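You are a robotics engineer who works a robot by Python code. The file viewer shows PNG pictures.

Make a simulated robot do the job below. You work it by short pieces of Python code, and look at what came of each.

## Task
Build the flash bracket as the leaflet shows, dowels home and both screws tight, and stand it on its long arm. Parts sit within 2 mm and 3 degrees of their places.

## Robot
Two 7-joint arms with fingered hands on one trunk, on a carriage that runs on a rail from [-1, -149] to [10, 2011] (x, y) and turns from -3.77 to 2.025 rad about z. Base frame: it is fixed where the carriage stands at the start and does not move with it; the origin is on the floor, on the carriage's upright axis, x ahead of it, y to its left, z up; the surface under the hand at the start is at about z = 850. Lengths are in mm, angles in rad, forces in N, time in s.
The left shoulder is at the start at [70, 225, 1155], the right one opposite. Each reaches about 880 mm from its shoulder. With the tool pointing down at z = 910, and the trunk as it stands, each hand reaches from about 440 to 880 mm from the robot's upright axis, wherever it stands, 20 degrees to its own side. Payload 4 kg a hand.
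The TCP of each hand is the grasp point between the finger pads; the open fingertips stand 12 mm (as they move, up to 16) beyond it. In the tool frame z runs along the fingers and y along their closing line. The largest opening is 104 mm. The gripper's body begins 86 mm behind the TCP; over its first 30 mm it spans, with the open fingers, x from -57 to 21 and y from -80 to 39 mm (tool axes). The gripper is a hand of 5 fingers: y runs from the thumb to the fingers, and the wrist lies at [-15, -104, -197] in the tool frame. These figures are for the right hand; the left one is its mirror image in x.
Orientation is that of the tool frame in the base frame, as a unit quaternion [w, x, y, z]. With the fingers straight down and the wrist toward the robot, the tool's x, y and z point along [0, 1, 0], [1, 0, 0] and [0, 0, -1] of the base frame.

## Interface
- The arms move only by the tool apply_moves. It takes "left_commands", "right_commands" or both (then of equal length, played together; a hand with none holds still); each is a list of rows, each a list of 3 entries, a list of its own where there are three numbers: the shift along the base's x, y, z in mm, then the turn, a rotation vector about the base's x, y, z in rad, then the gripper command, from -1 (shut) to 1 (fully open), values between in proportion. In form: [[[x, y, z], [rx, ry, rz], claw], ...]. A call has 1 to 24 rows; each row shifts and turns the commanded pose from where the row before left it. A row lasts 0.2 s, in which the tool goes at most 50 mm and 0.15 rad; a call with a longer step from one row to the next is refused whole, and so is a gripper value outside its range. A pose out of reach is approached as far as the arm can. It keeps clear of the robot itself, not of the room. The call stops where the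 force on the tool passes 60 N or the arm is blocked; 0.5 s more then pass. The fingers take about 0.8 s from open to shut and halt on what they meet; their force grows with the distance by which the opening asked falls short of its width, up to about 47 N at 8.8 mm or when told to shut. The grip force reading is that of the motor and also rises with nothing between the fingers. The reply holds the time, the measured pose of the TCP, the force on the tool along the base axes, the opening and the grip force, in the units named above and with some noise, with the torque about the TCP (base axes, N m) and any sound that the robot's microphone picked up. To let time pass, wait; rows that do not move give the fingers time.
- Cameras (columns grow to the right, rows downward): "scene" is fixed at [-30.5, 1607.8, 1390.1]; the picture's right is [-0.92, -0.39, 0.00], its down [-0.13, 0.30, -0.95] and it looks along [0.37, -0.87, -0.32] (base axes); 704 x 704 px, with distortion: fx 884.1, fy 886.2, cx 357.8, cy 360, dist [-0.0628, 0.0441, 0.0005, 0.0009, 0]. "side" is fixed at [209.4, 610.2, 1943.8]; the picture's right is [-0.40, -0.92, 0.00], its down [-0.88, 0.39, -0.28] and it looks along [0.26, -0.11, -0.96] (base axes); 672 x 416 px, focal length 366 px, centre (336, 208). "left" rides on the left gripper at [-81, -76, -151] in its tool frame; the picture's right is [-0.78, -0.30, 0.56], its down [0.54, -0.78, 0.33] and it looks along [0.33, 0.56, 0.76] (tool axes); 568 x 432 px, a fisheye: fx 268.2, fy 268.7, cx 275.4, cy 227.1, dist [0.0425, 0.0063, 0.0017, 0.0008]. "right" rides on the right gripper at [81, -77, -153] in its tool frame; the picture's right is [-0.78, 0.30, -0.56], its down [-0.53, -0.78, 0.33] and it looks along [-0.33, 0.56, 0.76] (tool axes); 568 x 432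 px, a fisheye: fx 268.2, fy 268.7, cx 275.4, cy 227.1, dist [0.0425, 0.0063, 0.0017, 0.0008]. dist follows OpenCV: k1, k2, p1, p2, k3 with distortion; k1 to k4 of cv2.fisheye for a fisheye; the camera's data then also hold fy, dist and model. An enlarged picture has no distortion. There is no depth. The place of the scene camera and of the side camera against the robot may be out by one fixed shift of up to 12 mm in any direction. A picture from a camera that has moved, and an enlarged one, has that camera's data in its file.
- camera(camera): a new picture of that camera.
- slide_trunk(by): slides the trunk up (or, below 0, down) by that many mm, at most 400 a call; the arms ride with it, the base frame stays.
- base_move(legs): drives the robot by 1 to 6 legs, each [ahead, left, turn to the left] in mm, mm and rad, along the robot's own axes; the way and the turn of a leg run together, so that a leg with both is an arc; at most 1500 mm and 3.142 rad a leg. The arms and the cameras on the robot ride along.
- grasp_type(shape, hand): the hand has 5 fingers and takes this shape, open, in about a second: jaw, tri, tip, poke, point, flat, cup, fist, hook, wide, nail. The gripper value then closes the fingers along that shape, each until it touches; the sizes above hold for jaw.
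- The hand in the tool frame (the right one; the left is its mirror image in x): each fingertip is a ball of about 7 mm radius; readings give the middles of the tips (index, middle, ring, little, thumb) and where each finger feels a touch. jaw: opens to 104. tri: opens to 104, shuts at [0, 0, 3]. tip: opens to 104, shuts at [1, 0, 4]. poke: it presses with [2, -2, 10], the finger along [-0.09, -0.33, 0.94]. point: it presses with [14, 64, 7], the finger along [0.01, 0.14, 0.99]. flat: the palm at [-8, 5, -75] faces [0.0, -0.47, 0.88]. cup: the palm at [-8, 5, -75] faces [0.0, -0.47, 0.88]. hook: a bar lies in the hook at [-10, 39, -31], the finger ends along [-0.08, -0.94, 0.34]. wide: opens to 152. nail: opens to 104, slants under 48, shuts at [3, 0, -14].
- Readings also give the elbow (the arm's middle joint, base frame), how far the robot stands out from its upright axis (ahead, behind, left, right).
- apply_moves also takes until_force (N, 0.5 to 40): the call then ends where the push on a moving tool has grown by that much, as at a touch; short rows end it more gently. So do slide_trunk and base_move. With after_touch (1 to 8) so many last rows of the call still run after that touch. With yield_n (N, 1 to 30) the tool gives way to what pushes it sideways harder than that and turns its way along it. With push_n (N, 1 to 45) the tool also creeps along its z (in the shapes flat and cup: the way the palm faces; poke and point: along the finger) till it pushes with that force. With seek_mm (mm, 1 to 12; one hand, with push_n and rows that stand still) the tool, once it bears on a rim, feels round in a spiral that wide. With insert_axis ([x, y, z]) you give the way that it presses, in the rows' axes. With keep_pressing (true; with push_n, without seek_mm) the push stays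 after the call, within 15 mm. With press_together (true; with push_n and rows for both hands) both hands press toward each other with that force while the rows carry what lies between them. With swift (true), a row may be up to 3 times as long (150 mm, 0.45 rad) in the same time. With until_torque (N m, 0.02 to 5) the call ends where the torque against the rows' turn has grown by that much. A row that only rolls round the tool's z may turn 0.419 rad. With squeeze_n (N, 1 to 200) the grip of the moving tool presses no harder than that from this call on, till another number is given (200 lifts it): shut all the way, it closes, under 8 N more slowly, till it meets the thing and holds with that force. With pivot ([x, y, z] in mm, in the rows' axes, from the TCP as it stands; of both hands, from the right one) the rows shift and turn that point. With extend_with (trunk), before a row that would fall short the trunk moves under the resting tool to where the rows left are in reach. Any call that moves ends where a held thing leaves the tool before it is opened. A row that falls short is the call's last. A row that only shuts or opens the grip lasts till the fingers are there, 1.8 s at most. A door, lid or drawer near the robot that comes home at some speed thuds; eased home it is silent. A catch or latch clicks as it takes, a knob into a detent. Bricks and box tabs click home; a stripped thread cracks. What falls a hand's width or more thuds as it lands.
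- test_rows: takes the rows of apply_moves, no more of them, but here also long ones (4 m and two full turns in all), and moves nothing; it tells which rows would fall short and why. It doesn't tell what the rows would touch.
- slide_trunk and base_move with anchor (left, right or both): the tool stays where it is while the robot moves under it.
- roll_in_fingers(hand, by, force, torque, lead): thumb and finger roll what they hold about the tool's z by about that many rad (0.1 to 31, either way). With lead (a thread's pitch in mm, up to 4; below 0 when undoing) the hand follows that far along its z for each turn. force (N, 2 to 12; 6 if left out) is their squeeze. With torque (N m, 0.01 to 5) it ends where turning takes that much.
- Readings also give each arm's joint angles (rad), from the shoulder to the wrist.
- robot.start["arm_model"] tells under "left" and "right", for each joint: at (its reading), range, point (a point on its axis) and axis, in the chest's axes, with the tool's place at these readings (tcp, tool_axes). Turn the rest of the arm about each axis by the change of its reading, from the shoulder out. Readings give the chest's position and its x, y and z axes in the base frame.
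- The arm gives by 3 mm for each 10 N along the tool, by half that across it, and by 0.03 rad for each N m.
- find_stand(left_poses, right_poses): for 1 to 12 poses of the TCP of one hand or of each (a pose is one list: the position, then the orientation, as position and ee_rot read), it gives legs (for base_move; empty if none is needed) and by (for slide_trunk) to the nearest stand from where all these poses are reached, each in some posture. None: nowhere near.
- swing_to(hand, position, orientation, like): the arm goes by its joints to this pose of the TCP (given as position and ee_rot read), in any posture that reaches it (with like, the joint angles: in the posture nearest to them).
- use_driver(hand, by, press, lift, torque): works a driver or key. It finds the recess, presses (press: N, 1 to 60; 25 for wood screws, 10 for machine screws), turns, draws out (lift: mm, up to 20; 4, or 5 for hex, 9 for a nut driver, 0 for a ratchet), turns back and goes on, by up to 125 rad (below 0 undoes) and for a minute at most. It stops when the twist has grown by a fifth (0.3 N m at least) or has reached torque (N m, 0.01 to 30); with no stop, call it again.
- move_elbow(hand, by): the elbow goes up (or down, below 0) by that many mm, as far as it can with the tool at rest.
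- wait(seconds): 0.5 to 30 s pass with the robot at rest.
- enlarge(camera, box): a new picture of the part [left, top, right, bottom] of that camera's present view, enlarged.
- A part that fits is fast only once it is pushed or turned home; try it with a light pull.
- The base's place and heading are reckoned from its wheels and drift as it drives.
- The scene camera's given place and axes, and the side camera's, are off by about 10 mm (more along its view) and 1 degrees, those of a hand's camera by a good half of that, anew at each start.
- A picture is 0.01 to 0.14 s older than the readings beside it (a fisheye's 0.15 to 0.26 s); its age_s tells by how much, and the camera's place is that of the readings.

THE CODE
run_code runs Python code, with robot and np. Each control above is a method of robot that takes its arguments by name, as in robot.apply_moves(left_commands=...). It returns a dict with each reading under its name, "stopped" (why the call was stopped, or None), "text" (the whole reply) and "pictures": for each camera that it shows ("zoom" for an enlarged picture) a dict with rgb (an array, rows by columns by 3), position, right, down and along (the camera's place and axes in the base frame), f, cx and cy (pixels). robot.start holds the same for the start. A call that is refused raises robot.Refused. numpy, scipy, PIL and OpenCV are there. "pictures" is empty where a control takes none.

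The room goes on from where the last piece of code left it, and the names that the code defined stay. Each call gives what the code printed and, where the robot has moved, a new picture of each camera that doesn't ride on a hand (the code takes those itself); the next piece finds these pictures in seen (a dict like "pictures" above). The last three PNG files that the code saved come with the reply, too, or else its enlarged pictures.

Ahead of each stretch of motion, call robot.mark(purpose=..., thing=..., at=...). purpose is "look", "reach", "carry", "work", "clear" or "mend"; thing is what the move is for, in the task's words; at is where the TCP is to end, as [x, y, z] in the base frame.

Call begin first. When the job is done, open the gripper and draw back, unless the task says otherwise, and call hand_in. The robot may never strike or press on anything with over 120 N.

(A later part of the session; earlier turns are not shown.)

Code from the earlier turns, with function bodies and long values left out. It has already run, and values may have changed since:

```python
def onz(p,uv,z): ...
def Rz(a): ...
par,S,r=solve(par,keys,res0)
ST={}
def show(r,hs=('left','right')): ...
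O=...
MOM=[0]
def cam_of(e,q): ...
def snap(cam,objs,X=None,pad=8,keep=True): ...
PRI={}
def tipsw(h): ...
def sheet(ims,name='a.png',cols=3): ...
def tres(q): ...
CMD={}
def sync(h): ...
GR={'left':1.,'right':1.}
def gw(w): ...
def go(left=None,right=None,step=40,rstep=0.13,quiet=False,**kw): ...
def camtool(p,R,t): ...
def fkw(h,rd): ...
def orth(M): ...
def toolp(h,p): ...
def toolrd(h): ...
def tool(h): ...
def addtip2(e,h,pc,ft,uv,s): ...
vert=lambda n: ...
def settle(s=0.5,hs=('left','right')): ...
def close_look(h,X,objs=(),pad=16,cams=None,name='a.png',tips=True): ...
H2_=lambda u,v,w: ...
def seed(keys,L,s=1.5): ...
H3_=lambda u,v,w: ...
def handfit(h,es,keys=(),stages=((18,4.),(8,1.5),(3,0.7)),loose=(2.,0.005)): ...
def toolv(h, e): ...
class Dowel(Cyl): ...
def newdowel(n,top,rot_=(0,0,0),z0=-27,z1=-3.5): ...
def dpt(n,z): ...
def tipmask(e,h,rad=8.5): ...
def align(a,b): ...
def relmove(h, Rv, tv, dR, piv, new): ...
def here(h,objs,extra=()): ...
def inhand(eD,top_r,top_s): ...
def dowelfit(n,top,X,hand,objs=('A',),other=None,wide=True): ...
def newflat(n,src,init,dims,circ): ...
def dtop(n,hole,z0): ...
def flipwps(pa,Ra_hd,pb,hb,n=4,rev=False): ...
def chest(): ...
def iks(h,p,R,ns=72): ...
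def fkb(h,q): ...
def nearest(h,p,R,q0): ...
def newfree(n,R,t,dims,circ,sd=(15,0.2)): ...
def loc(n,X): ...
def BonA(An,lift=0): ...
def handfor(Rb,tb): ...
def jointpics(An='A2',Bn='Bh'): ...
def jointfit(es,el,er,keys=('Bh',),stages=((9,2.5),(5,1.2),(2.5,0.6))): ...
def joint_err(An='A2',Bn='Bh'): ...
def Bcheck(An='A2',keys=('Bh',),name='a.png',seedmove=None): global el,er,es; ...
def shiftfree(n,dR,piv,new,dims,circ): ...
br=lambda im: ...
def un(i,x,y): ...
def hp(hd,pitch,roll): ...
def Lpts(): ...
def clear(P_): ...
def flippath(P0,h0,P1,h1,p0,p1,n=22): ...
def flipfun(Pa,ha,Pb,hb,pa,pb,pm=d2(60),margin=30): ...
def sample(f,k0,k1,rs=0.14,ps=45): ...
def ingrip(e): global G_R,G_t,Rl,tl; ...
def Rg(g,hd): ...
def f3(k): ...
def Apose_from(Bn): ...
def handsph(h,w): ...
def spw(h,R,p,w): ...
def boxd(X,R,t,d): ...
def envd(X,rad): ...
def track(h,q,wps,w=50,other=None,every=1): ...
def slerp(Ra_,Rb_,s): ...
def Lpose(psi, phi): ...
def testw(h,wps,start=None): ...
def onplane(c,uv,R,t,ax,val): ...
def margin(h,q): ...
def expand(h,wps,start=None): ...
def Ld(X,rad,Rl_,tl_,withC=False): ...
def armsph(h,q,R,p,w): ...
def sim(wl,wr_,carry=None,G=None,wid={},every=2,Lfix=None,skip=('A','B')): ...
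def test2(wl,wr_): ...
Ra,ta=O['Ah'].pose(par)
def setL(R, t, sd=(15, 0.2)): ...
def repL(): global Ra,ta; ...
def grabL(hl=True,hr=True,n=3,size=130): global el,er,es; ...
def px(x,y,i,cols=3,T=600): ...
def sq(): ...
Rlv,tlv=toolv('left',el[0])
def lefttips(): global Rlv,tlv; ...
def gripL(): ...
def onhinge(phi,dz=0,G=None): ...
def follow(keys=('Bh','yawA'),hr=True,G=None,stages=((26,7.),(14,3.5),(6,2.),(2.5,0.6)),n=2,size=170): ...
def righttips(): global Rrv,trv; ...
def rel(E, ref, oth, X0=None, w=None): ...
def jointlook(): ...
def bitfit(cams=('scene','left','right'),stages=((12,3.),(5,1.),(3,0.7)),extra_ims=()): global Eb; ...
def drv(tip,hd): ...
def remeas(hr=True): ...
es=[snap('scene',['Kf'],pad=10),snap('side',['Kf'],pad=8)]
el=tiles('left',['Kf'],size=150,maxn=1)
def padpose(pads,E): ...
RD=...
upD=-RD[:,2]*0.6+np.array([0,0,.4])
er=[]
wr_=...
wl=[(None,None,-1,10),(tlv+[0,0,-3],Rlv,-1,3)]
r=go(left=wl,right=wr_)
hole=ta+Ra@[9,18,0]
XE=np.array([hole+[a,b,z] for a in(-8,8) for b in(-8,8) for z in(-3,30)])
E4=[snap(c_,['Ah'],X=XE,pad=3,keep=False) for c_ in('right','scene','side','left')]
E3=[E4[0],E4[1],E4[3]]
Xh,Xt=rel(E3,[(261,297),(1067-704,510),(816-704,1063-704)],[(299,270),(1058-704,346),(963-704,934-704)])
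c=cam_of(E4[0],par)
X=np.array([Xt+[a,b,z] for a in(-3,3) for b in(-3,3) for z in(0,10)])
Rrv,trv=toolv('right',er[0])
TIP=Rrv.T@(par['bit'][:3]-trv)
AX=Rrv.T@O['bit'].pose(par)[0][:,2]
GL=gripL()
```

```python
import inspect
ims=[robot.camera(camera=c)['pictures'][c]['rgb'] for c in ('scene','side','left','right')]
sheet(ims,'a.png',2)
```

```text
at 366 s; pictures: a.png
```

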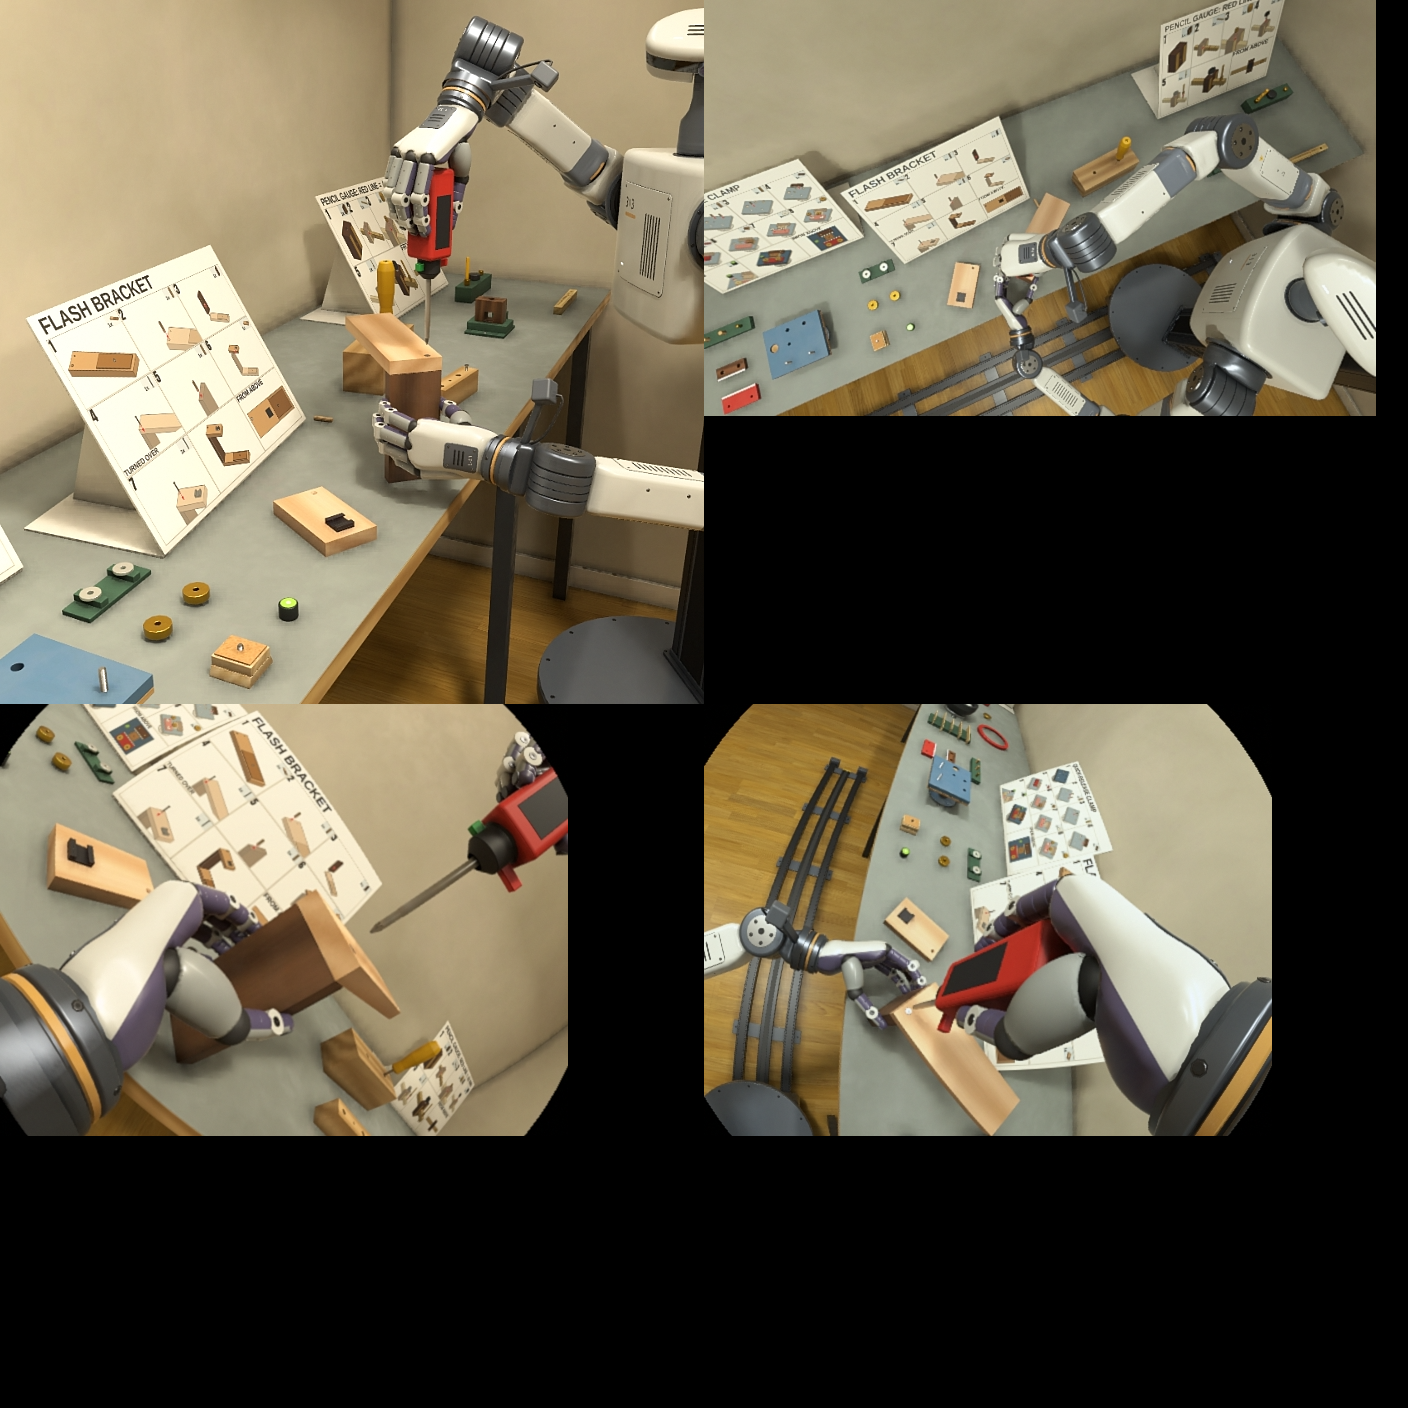

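```python
print(CMD['left'][1],CMD['right'][1],tool('left')[1],tool('right')[1],GR)
hd1=np.array([318.6,594.7,1019.4])
Rl0,pl0=CMD['left']
def yawl(a,dz=0):
    Q=Rz(np.radians(a));return hd1+Q@(pl0-hd1)+[0,0,dz],Q@Rl0
wl=[(*yawl(0,3),-1,1),(*yawl(10,3),-1,2),(*yawl(20,3),-1,2),(*yawl(31,3),-1,2),(*yawl(41,3),-1,2),(*yawl(41,0),-1,2),(None,None,-1,3)]
test2(wl,None)
_=sim(wl,None,carry='left',G=GL,wid={'left':70,'right':42},every=3)
```

```text
[331.45  608.009 952.77 ] [ 309.067  599.586 1190.726] [331.486 609.357 952.125] [ 309.797  600.244 1190.224] {'left': -1, 'right': -1}
14 rows: every row is in reach
3 hands 185 Lmin z 4.0
    l [329. 610. 956.] [-0.11  0.66  0.04  1.92  1.95 -0.4   0.36] e0 elb [-180.  519.  883.] L  {'table': 38}
6 hands 181 Lmin z 4.0
    l [324. 612. 956.] [-0.07  1.07 -0.41  2.08  1.98  0.39  0.51] e0 elb [-212.  599.  980.] L  {'table': 39}
9 hands 177 Lmin z 4.0
    l [320. 613. 956.] [-0.03  1.   -0.53  2.19  2.22  0.77  0.15] e0 elb [-201.  590.  959.] L  {}
12 hands 179 Lmin z 1.0
    l [320. 613. 953.] [-0.04  0.99 -0.53  2.18  2.21  0.76  0.16] e0 elb [-201.  589.  957.] L  {}
14 hands 179 Lmin z 1.0
    l [320. 613. 953.] [-0.04  0.99 -0.53  2.18  2.21  0.76  0.16] e0 elb [-201.  589.  957.] L  {}
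at 366 s; pictures: scene, side
```

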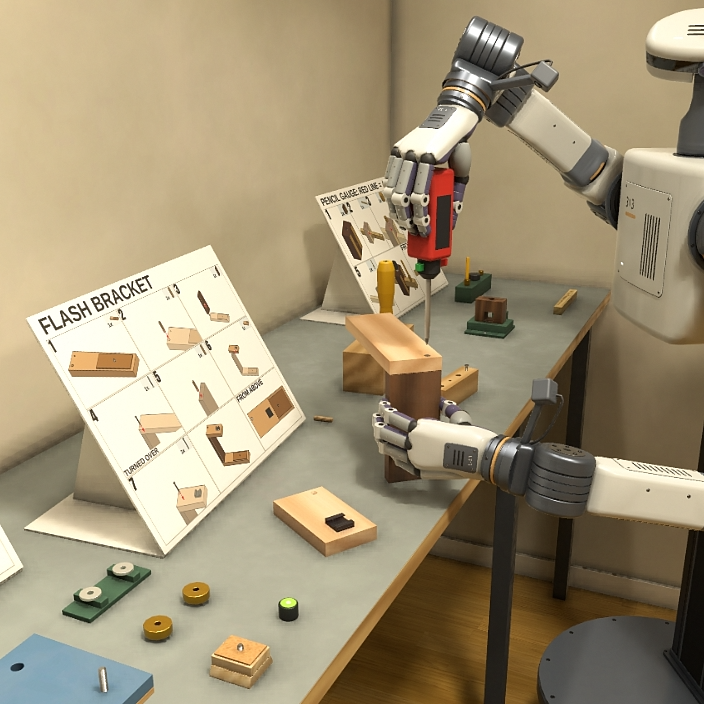

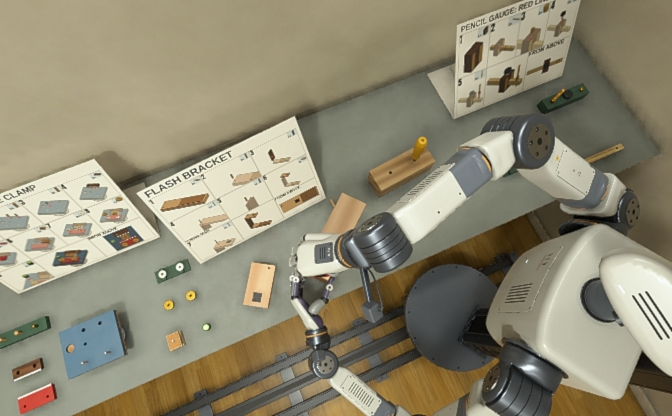

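```python
robot.mark(purpose='mend',thing='bracket, swivelled so the screw recess lines up with the bit',at=[float(x) for x in yawl(41)[0]])
r=go(left=wl)
follow()
```

```text
t 368.9 stopped: None
left [318.1 613.7 952.2] y [0.112 0.993 0.026] z [ 0.992 -0.113  0.055] F [0.2, 0.6, 4.8] T [0.03, 0.17, 0.01] w 48.1 g 47.1 q [-0.091, 0.941, -0.45, 2.178, 2.21, 0.712, 0.115] elb [-204.2, 574.8, 943.0]
left_mean force: [-0.11, 0.68, 4.84] | left_touch: [[-6.2, 34.1, 4.9], [10.3, 33.9, 4.2], [26.6, 33.1, -1.4], [43.0, 31.5, -6.7], [-1.1, -36.0, 1.2]] | right_mean force: [0.17, 0.3, -3.04] | right_touch: [[5.5, 20.5, 3.2], [-12.5, 21.8, 4.1], [-26.7, 21.2, 0.5], -, [0.3, -20.4, 2.2]] | left joints allow a turn about the tool's z of: [4.538, -0.524] | stops so far: 1, the hardest at 65 N
left off cmd [-0.099  0.522 -1.297] [ 0.    -0.004  0.003]
[('scene', 367, 0.09), ('side', 172, 1.02), ('left', 143, 0.19), ('left', 84, 0.12), ('right', 235, 0.18)]
yaw [0.046] gap [0.06] ta [ 313.529  614.469 1019.282] phi 0.22866550508538072 psi -9.257568119944764 v_z 0.00013608483337559834
 far [array([ 536.2,  613.6, 1000.4]), array([ 525. ,  544.5, 1000.4])] Bend [array([336.3, 646.2, 851.2]), array([325. , 577.1, 851.2]), array([318.5, 649.1, 851.3]), array([307.2, 580. , 851.3])]
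left in L [ 7.293 -0.196 66.657] rot vs plan [-2.886 -3.447  1.445]
[[  9.114 -37.58   59.535]
 [  9.398 -38.968  75.214]
 [  5.625 -38.674  92.082]
 [ -2.72  -32.926 108.467]
 [ 11.702  40.042  66.669]]
[array([ 10.1, -34.3,  59.4]), array([ 10.4, -34.5,  75.9]), array([  5.8, -33.9,  92.5]), array([  1.6, -32.5, 109.2]), array([10.3, 35.7, 66.3])]
sheet scale 0.8522727272727273
at 369 s; pictures: scene, side, a.png
```

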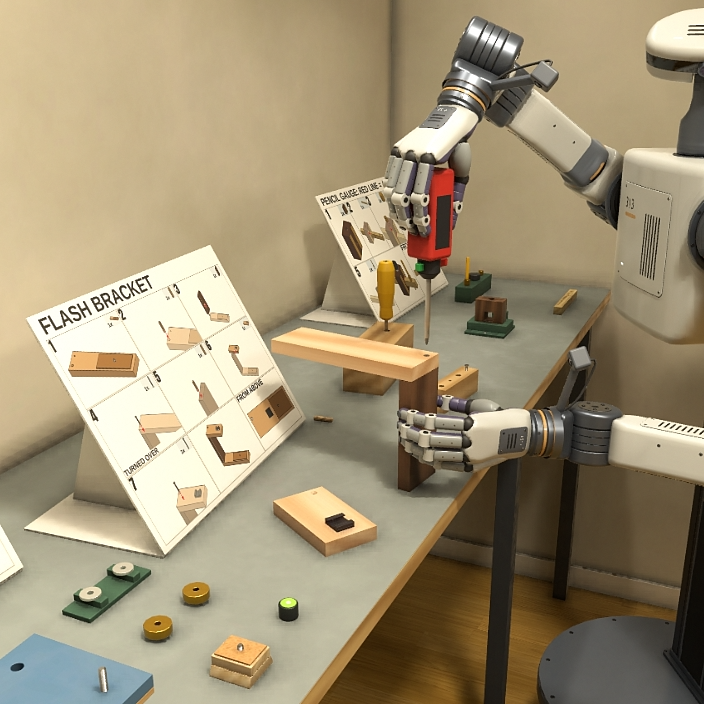

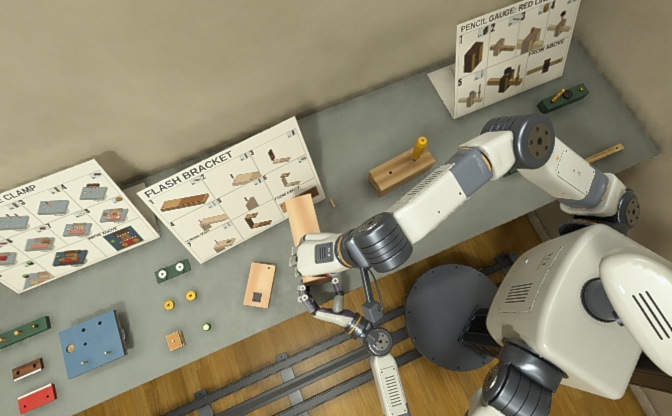

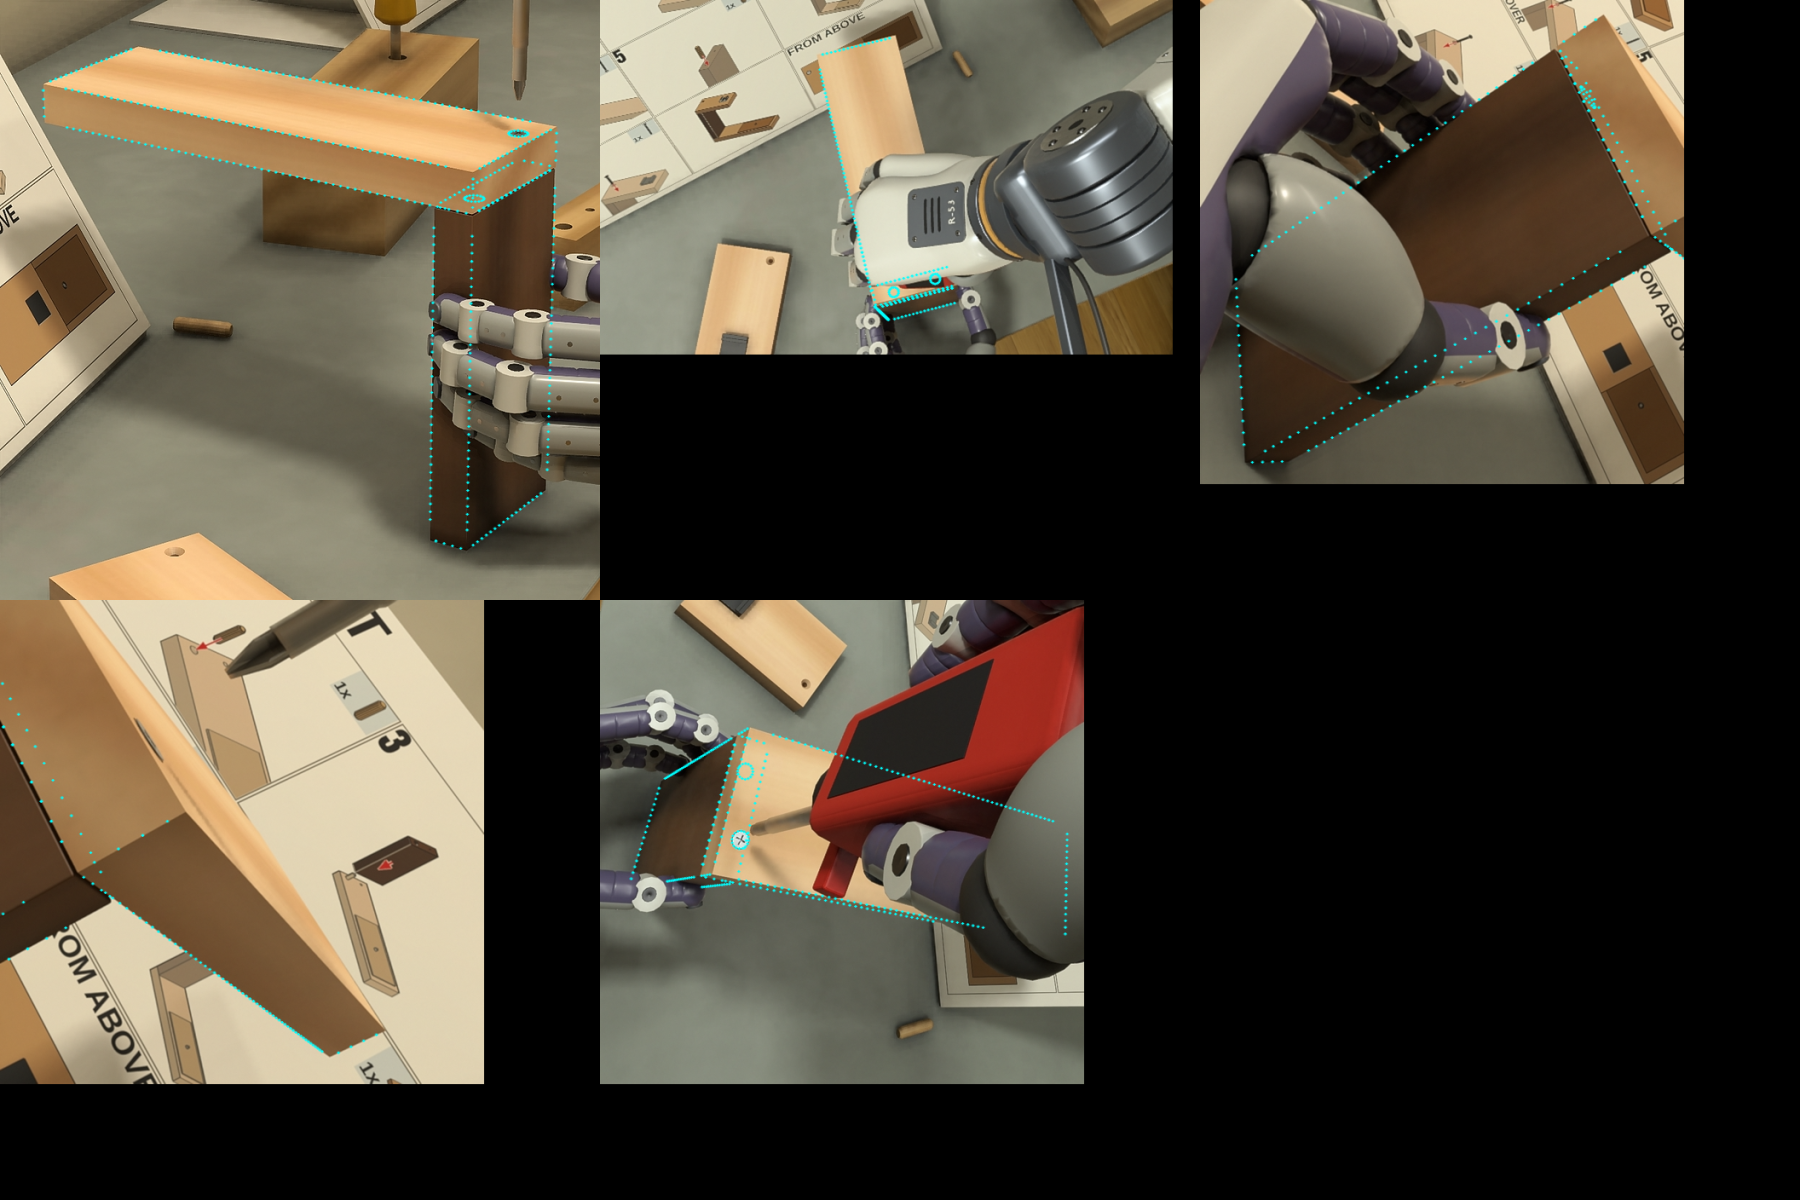

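```python
GL=gripL()
hd1=ta+Ra@[9,18,0];print('head',hd1)
righttips()
print('tip by hand',trv+Rrv@TIP)
bitfit()
Rb_,tb_=O['bit'].pose(par);print(tb_,Rb_[:,2])
e=snap('right',['bit'],X=np.array([hd1+[a,b,c] for a in(-6,6) for b in(-6,6) for c in(0,22)]),pad=3,keep=False)
e2=snap('left',['bit'],X=np.array([hd1+[a,b,c] for a in(-6,6) for b in(-6,6) for c in(0,25)]),pad=3,keep=False)
e3=snap('scene',['bit'],X=np.array([hd1+[a,b,c] for a in(-6,6) for b in(-6,6) for c in(0,25)]),pad=3,keep=False)
sheet([x['p']['rgb'] for x in(e,e2,e3)],'b.png',3)
```

```text
head [ 319.516  595.255 1019.249]
right in A [  -2.412   14.781 -170.54 ] [[  -2.236   -9.294 -166.277]
 [  14.791   -7.052 -166.461]
 [  -7.787   40.214 -167.574]]
tip by hand [ 318.582  597.267 1034.742]
[('scene', 32, 0.89), ('left', 32, 1.21), ('right', 10, 1.43)]
[ 318.635  597.483 1034.691    0.002   -0.003    0.   ] [0.126 0.144 0.5   0.003 0.002 0.   ] axis [-0.003 -0.002  1.   ]
sheet scale 0.8522727272727273
[ 318.635  597.483 1034.691] [-0.003 -0.002  1.   ]
sheet scale 0.8522727272727273
at 369 s; pictures: a.png, b.png
```

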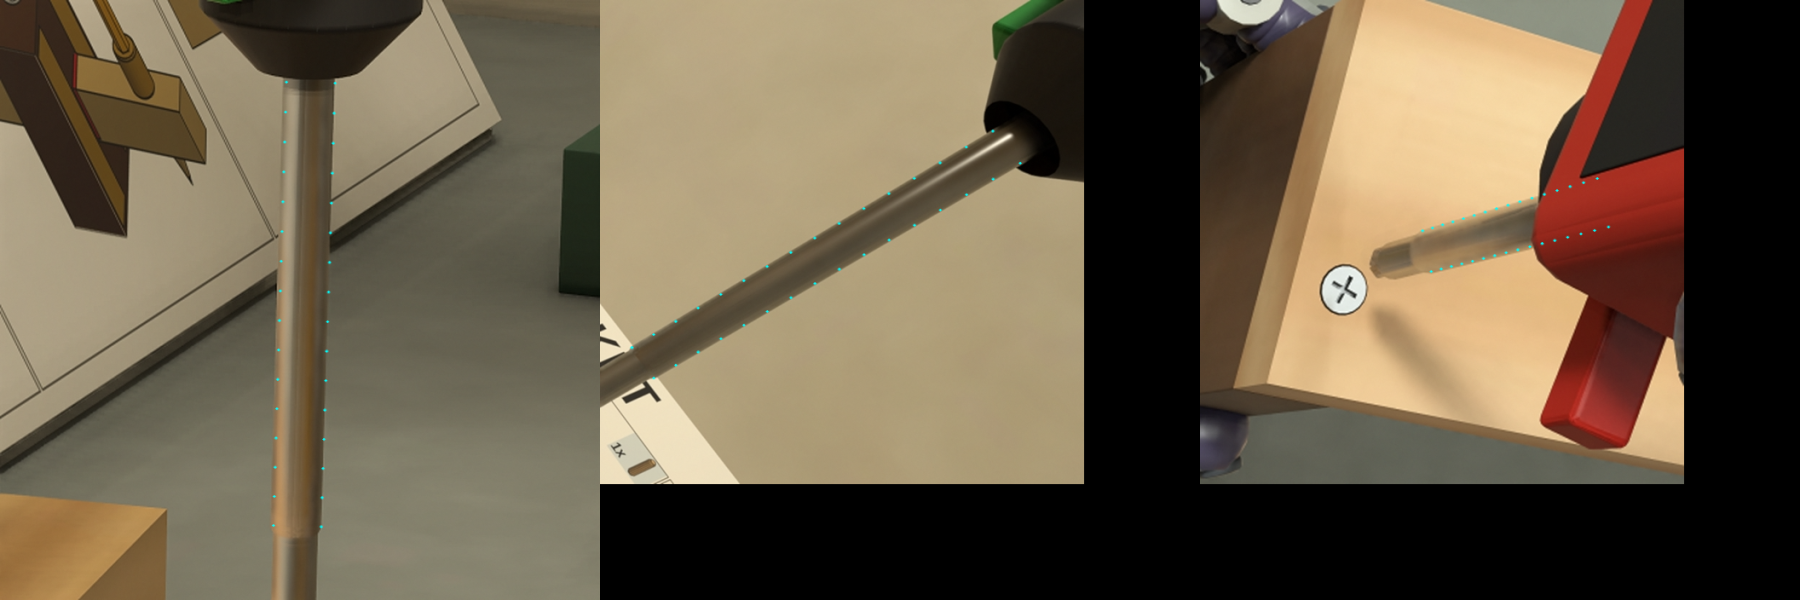

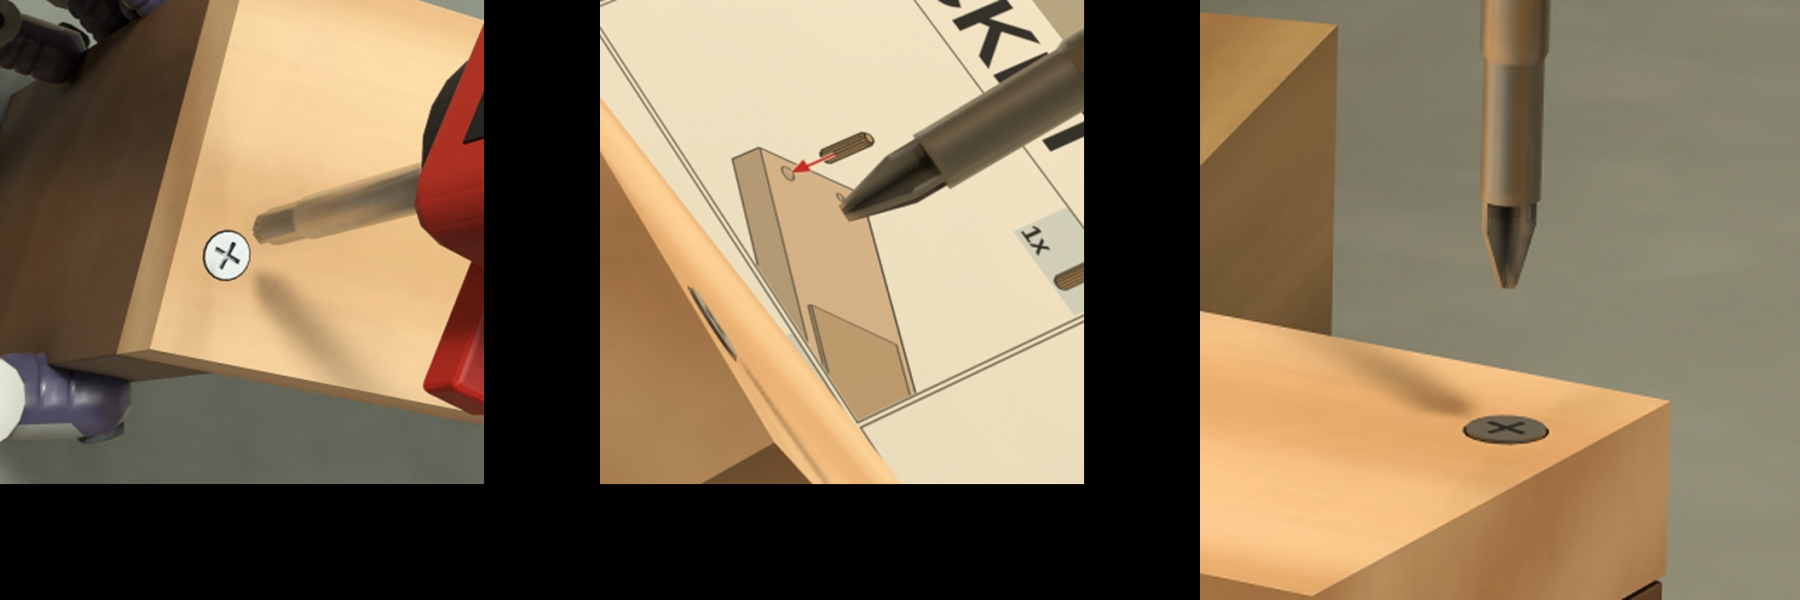

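```python
d=hd1+[0,0,5]-np.array([318.6,597.4,1034.7]);print(d)
robot.mark(purpose='reach',thing='first screw, bit over its head',at=[float(x) for x in CMD['right'][1]+d])
r=go(right=[(CMD['right'][1]+d,None,-1,2),(None,None,-1,3)])
par['bit'][:3]+=d
bitfit()
print('tip-head',par['bit'][:3]-hd1)
e=snap('right',['bit'],X=np.array([hd1+[a,b,c] for a in(-6,6) for b in(-6,6) for c in(0,12)]),pad=3,keep=False)
e2=snap('left',['bit'],X=np.array([hd1+[a,b,c] for a in(-6,6) for b in(-6,6) for c in(0,15)]),pad=3,keep=False)
e3=snap('scene',['bit'],X=np.array([hd1+[a,b,c] for a in(-6,6) for b in(-6,6) for c in(0,15)]),pad=3,keep=False)
sheet([x['p']['rgb'] for x in(e,e2,e3)],'b.png',3)
```

```text
[  0.916  -2.145 -10.451]
t 370.0 stopped: None
right [ 310.7  597.4 1179. ] y [ 0.375  0.927 -0.002] z [-0.    -0.002 -1.   ] F [-0.1, -0.9, -2.2] T [0.03, 0.04, -0.05] w 26.6 g 47.0 q [2.166, -0.206, -1.644, 1.096, -1.391, 1.173, -2.388] elb [363.0, 189.7, 1331.7]
left_mean force: [-0.07, 0.66, 4.67] | left_touch: [[-6.6, 34.3, 3.9], [9.3, 35.3, 4.2], [27.6, 33.4, -1.2], [42.7, 31.5, -7.0], [-0.6, -35.9, 1.7]] | right_mean force: [-0.12, -0.1, -3.08] | right_touch: [[4.2, 21.4, 3.7], [-11.9, 21.3, 4.6], [-26.8, 20.5, 0.3], -, [-0.5, -20.9, 3.2]] | right joints allow a turn about the tool's z of: [0.175, -0.349] | stops so far: 1, the hardest at 65 N
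right off cmd [ 0.939  0.071 -0.406] [-0.    -0.001 -0.004]
[('scene', 26, 0.78), ('left', 28, 1.46)]
[ 319.325  595.816 1034.686    0.013    0.002   -0.   ] [0.151 0.181 0.5   0.003 0.003 0.   ] axis [ 0.002 -0.013  1.   ]
sheet scale 0.8522727272727273
tip-head [-0.19   0.561 15.437]
sheet scale 0.8522727272727273
at 370 s; pictures: scene, side, a.png, b.png
```

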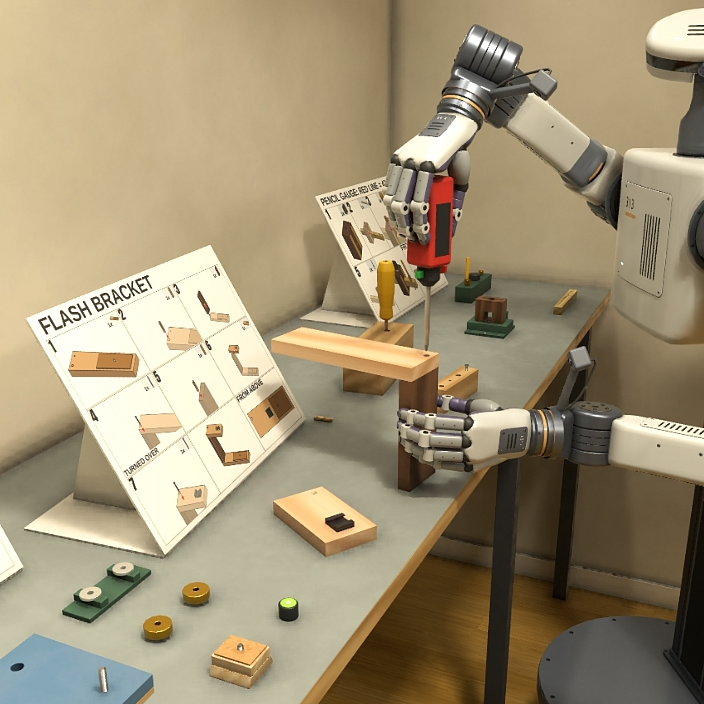

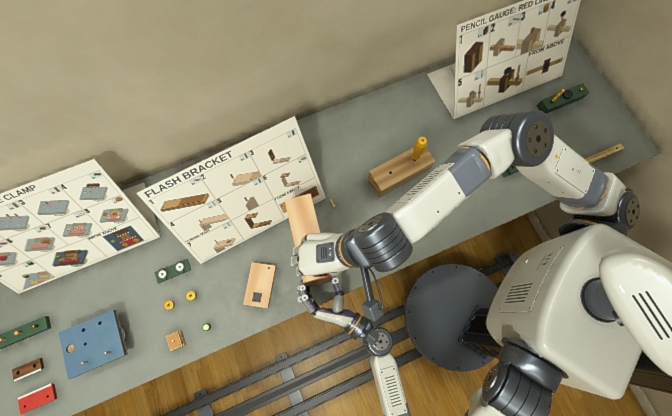

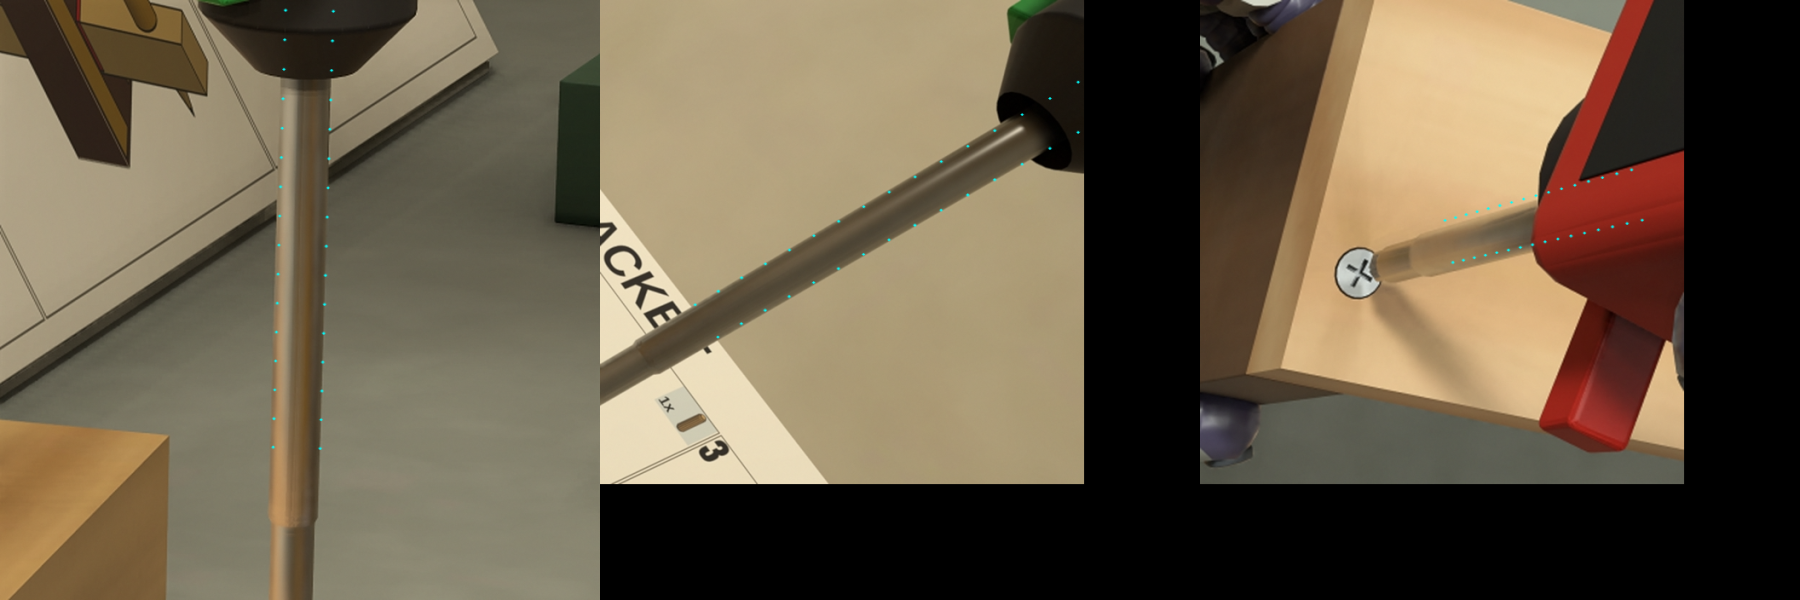

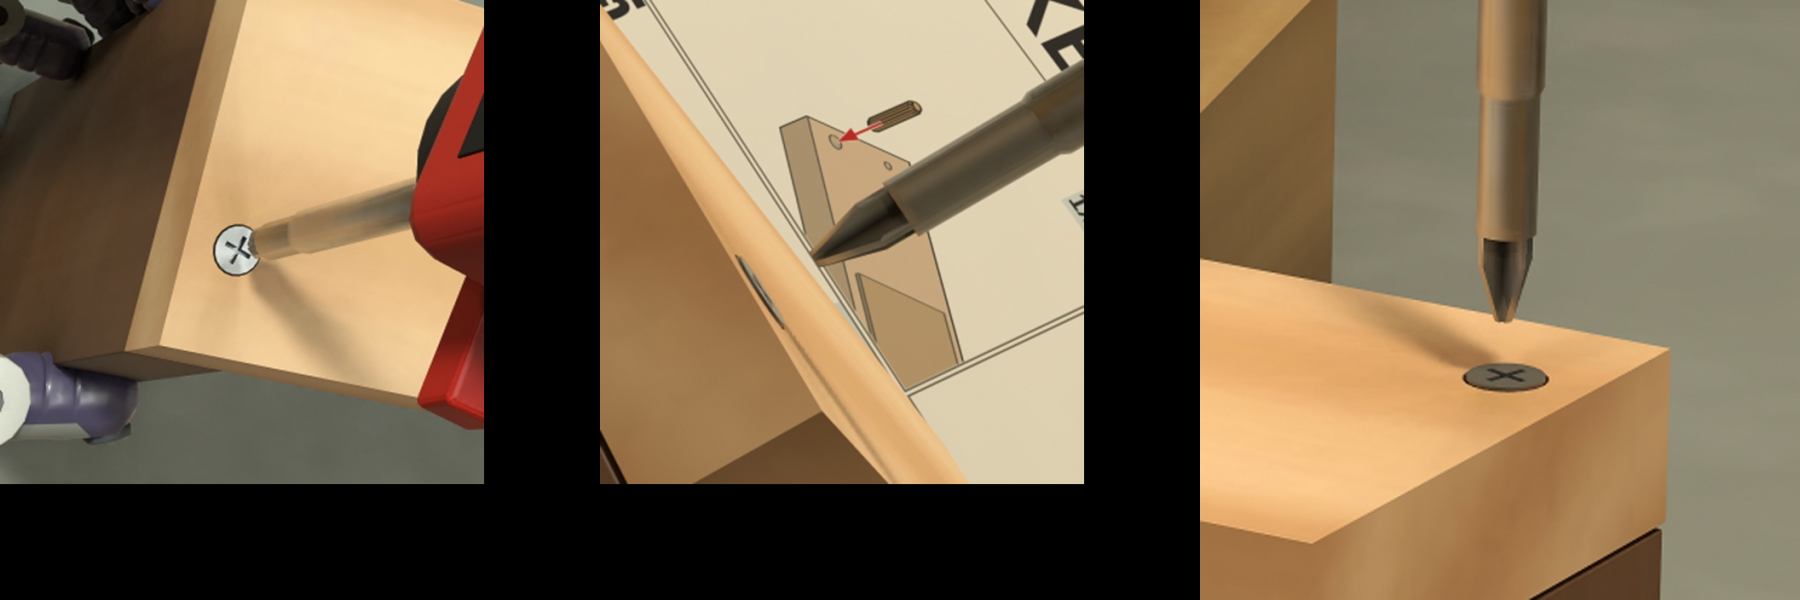

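```python
robot.mark(purpose='work',thing='first screw, driven tight',at=[float(x) for x in CMD['right'][1]+[0,0,-7]])
r=robot.use_driver(hand='right',by=125,press=25,lift=4);MOM[0]+=1
show(r);sync('right')
e=snap('right',['bit'],X=np.array([hd1+[a,b,c] for a in(-6,6) for b in(-6,6) for c in(0,12)]),pad=3,keep=False)
e2=snap('left',['bit'],X=np.array([hd1+[a,b,c] for a in(-6,6) for b in(-6,6) for c in(0,15)]),pad=3,keep=False)
e3=snap('scene',['bit'],X=np.array([hd1+[a,b,c] for a in(-6,6) for b in(-6,6) for c in(0,15)]),pad=3,keep=False)
sheet([x['p']['rgb'] for x in(e,e2,e3)],'a.png',3)
jointlook()
```

```text
t 432.0 stopped: the driver has come to a stand: the screw is home, or wants a harder push
left [317.9 612.9 952.7] y [0.114 0.993 0.025] z [ 0.992 -0.115  0.059] F [0.0, 0.0, 3.3] T [0.02, 0.07, -0.09] w 48.1 g 46.9 q [-0.093, 0.941, -0.45, 2.178, 2.206, 0.709, 0.12] elb [-204.2, 574.8, 943.0]
right [ 321.8  596.6 1171.9] y [0.355 0.935 0.014] z [-0.051  0.034 -0.998] F [-0.5, -0.2, -0.9] T [-0.04, 0.02, 0.02] w 25.7 g 46.7 q [2.11, -0.148, -1.62, 1.141, -1.417, 1.129, -2.395] elb [386.9, 178.4, 1322.4]
left_touch: [[-6.6, 34.2, 4.4], [11.3, 34.1, 5.3], [26.9, 32.9, -0.8], [43.2, 31.9, -7.1], [-0.5, -36.0, 2.2]] | right_touch: [[5.5, 14.4, 2.7], [-10.6, 18.3, 3.8], [-26.1, 22.0, 1.2], -, [-8.3, -23.9, 1.4]] | stops so far: 1, the hardest at 65 N | turned: 0.0 | stopped: the driver has come to a stand: the screw is home, or wants a harder push
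sheet scale 0.8522727272727273
sheet scale 0.8522727272727273
at 432 s; pictures: scene, side, a.png, b.png
```

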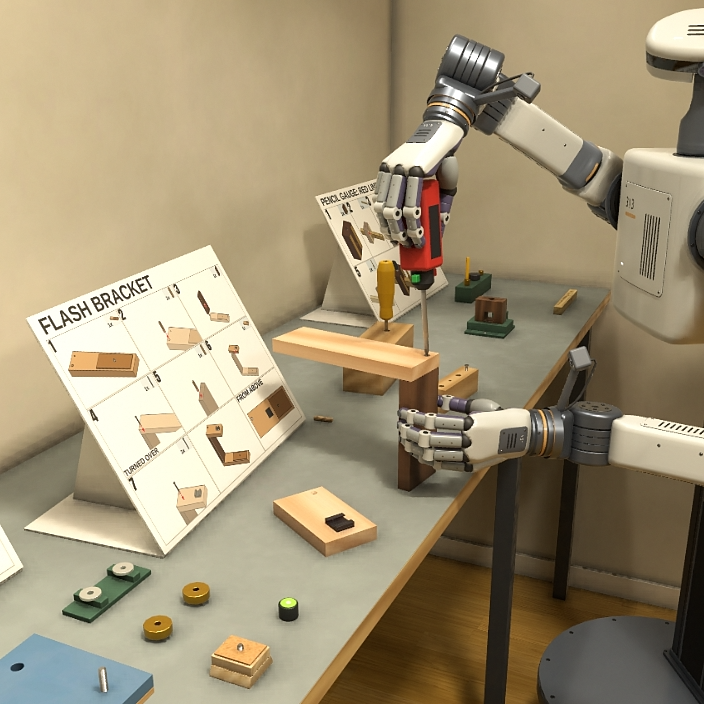

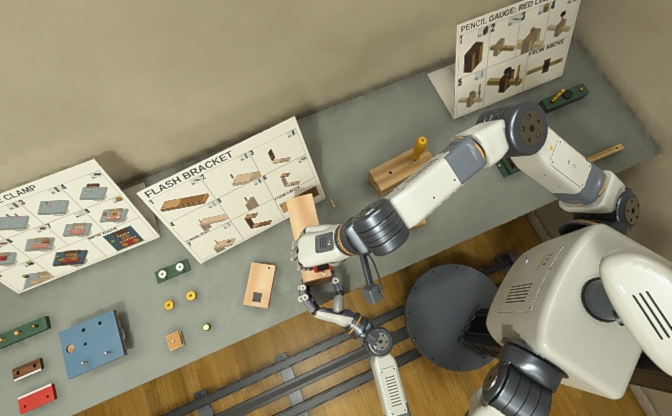

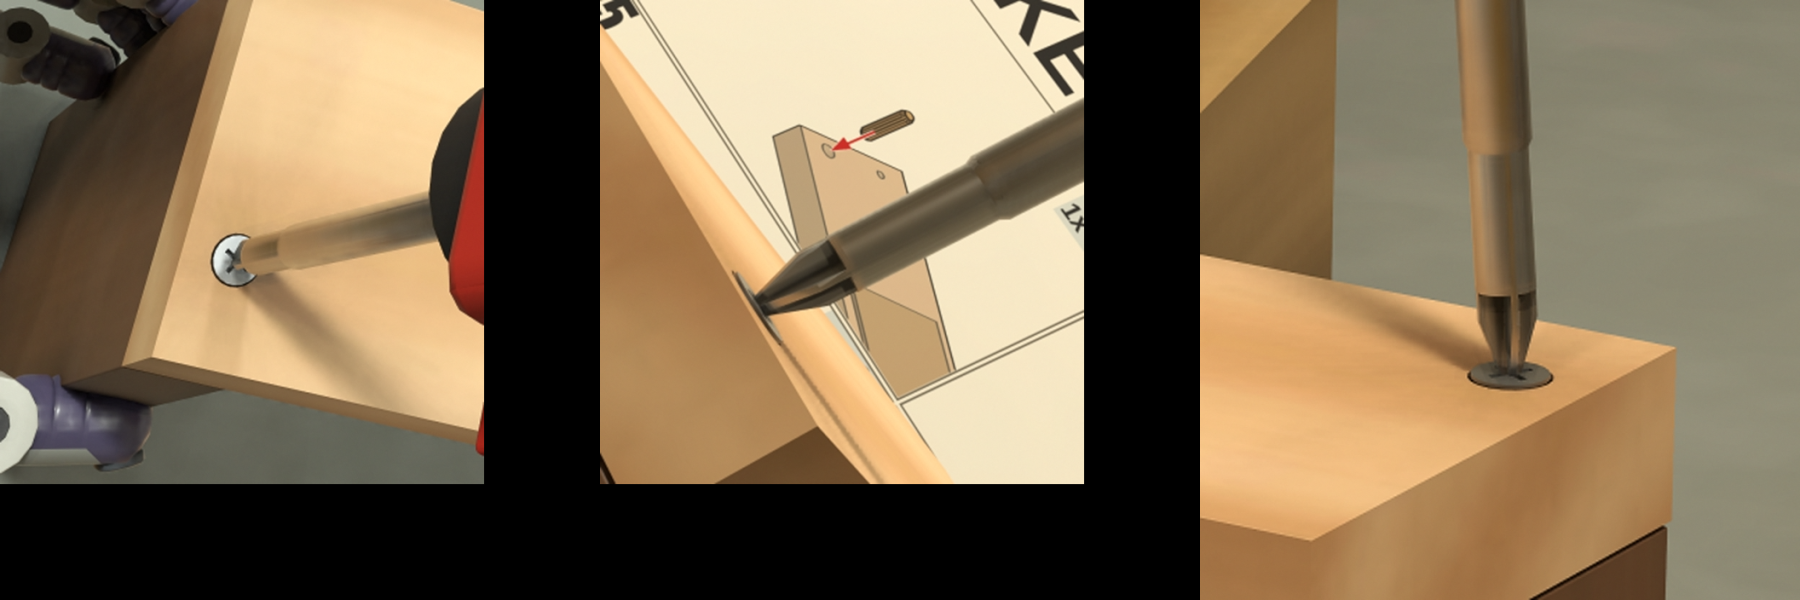

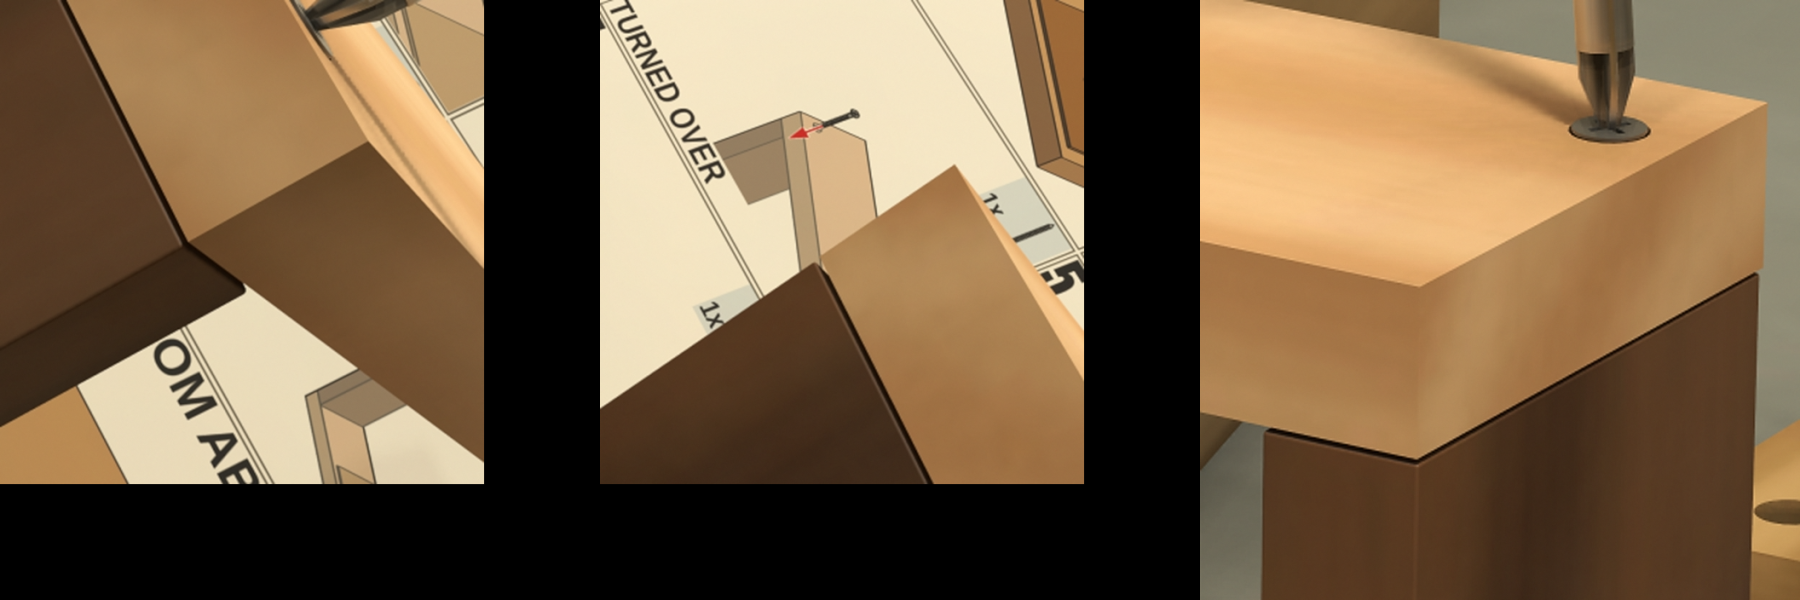

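```python
print(r['text'])
print(PRI['bit'],type(O['bit']),O['bit'].__dict__.keys())
print(O['bit'].pts(par)[[0,15,16,31]])
```

```text
t: 432.0
left_position: [317.9, 612.9, 952.7]
left_ee_rot: [0.727, 0.048, 0.684, -0.033]
left_force: [0.0, 0.0, 3.3]
left_ft_torque: [0.02, 0.07, -0.09]
left_width: 48.1
left_gripper_force: 46.9
left_shape: jaw
left_fingertips: [[-6.0, 37.4, 4.1], [11.5, 38.2, 3.8], [26.5, 37.9, 0.8], [43.4, 32.5, -12.0], [-0.1, -40.1, 3.1]]
left_touch: [[-6.6, 34.2, 4.4], [11.3, 34.1, 5.3], [26.9, 32.9, -0.8], [43.2, 31.9, -7.1], [-0.5, -36.0, 2.2]]
left_joint angles: [-0.093, 0.941, -0.45, 2.178, 2.206, 0.709, 0.12]
left_elbow: [-204.2, 574.8, 943.0]
right_position: [321.8, 596.6, 1171.9]
right_ee_rot: [-0.028, 0.18, 0.983, 0.012]
right_force: [-0.5, -0.2, -0.9]
right_ft_torque: [-0.04, 0.02, 0.02]
right_width: 25.7
right_gripper_force: 46.7
right_shape: jaw
right_fingertips: [[6.7, 18.0, 3.1], [-11.1, 23.3, 3.3], [-28.0, 25.3, 0.3], [-43.0, 19.9, -13.1], [-8.9, -29.2, 0.8]]
right_touch: [[5.5, 14.4, 2.7], [-10.6, 18.3, 3.8], [-26.1, 22.0, 1.2], -, [-8.3, -23.9, 1.4]]
right_joint angles: [2.11, -0.148, -1.62, 1.141, -1.417, 1.129, -2.395]
right_elbow: [386.9, 178.4, 1322.4]
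trunk travel left (down, up): [-646.0, 294.0]
robot x, y, heading: [0.1, 116.1, 0.563]
stands out: [1243.0, 369.0, 1848.0, 479.0]
chest position: [0.7, 119.2, 1151.7]
chest axes: [[0.8456, 0.5338, 0.0004], [-0.5338, 0.8456, 0.0003], [-0.0001, -0.0005, 1.0]]
stops so far: 1, the hardest at 65 N
turned: 0.0
stopped: the driver has come to a stand: the screw is home, or wants a harder push
(array([ 318.724,  597.472, 1034.691,    0.   ,    0.   ,    0.   ]), array([1.  , 1.  , 0.5 , 0.03, 0.03, 0.  ])) <class 'Cyl'> dict_keys(['pose', 'rad', 'z', 'rings', 'a'])
[[ 319.368  598.646 1058.726]
 [ 319.473  597.847 1118.72 ]
 [ 319.368  592.347 1058.642]
 [ 319.473  591.547 1118.636]]
at 432 s; pictures: none, as the robot has not moved
```

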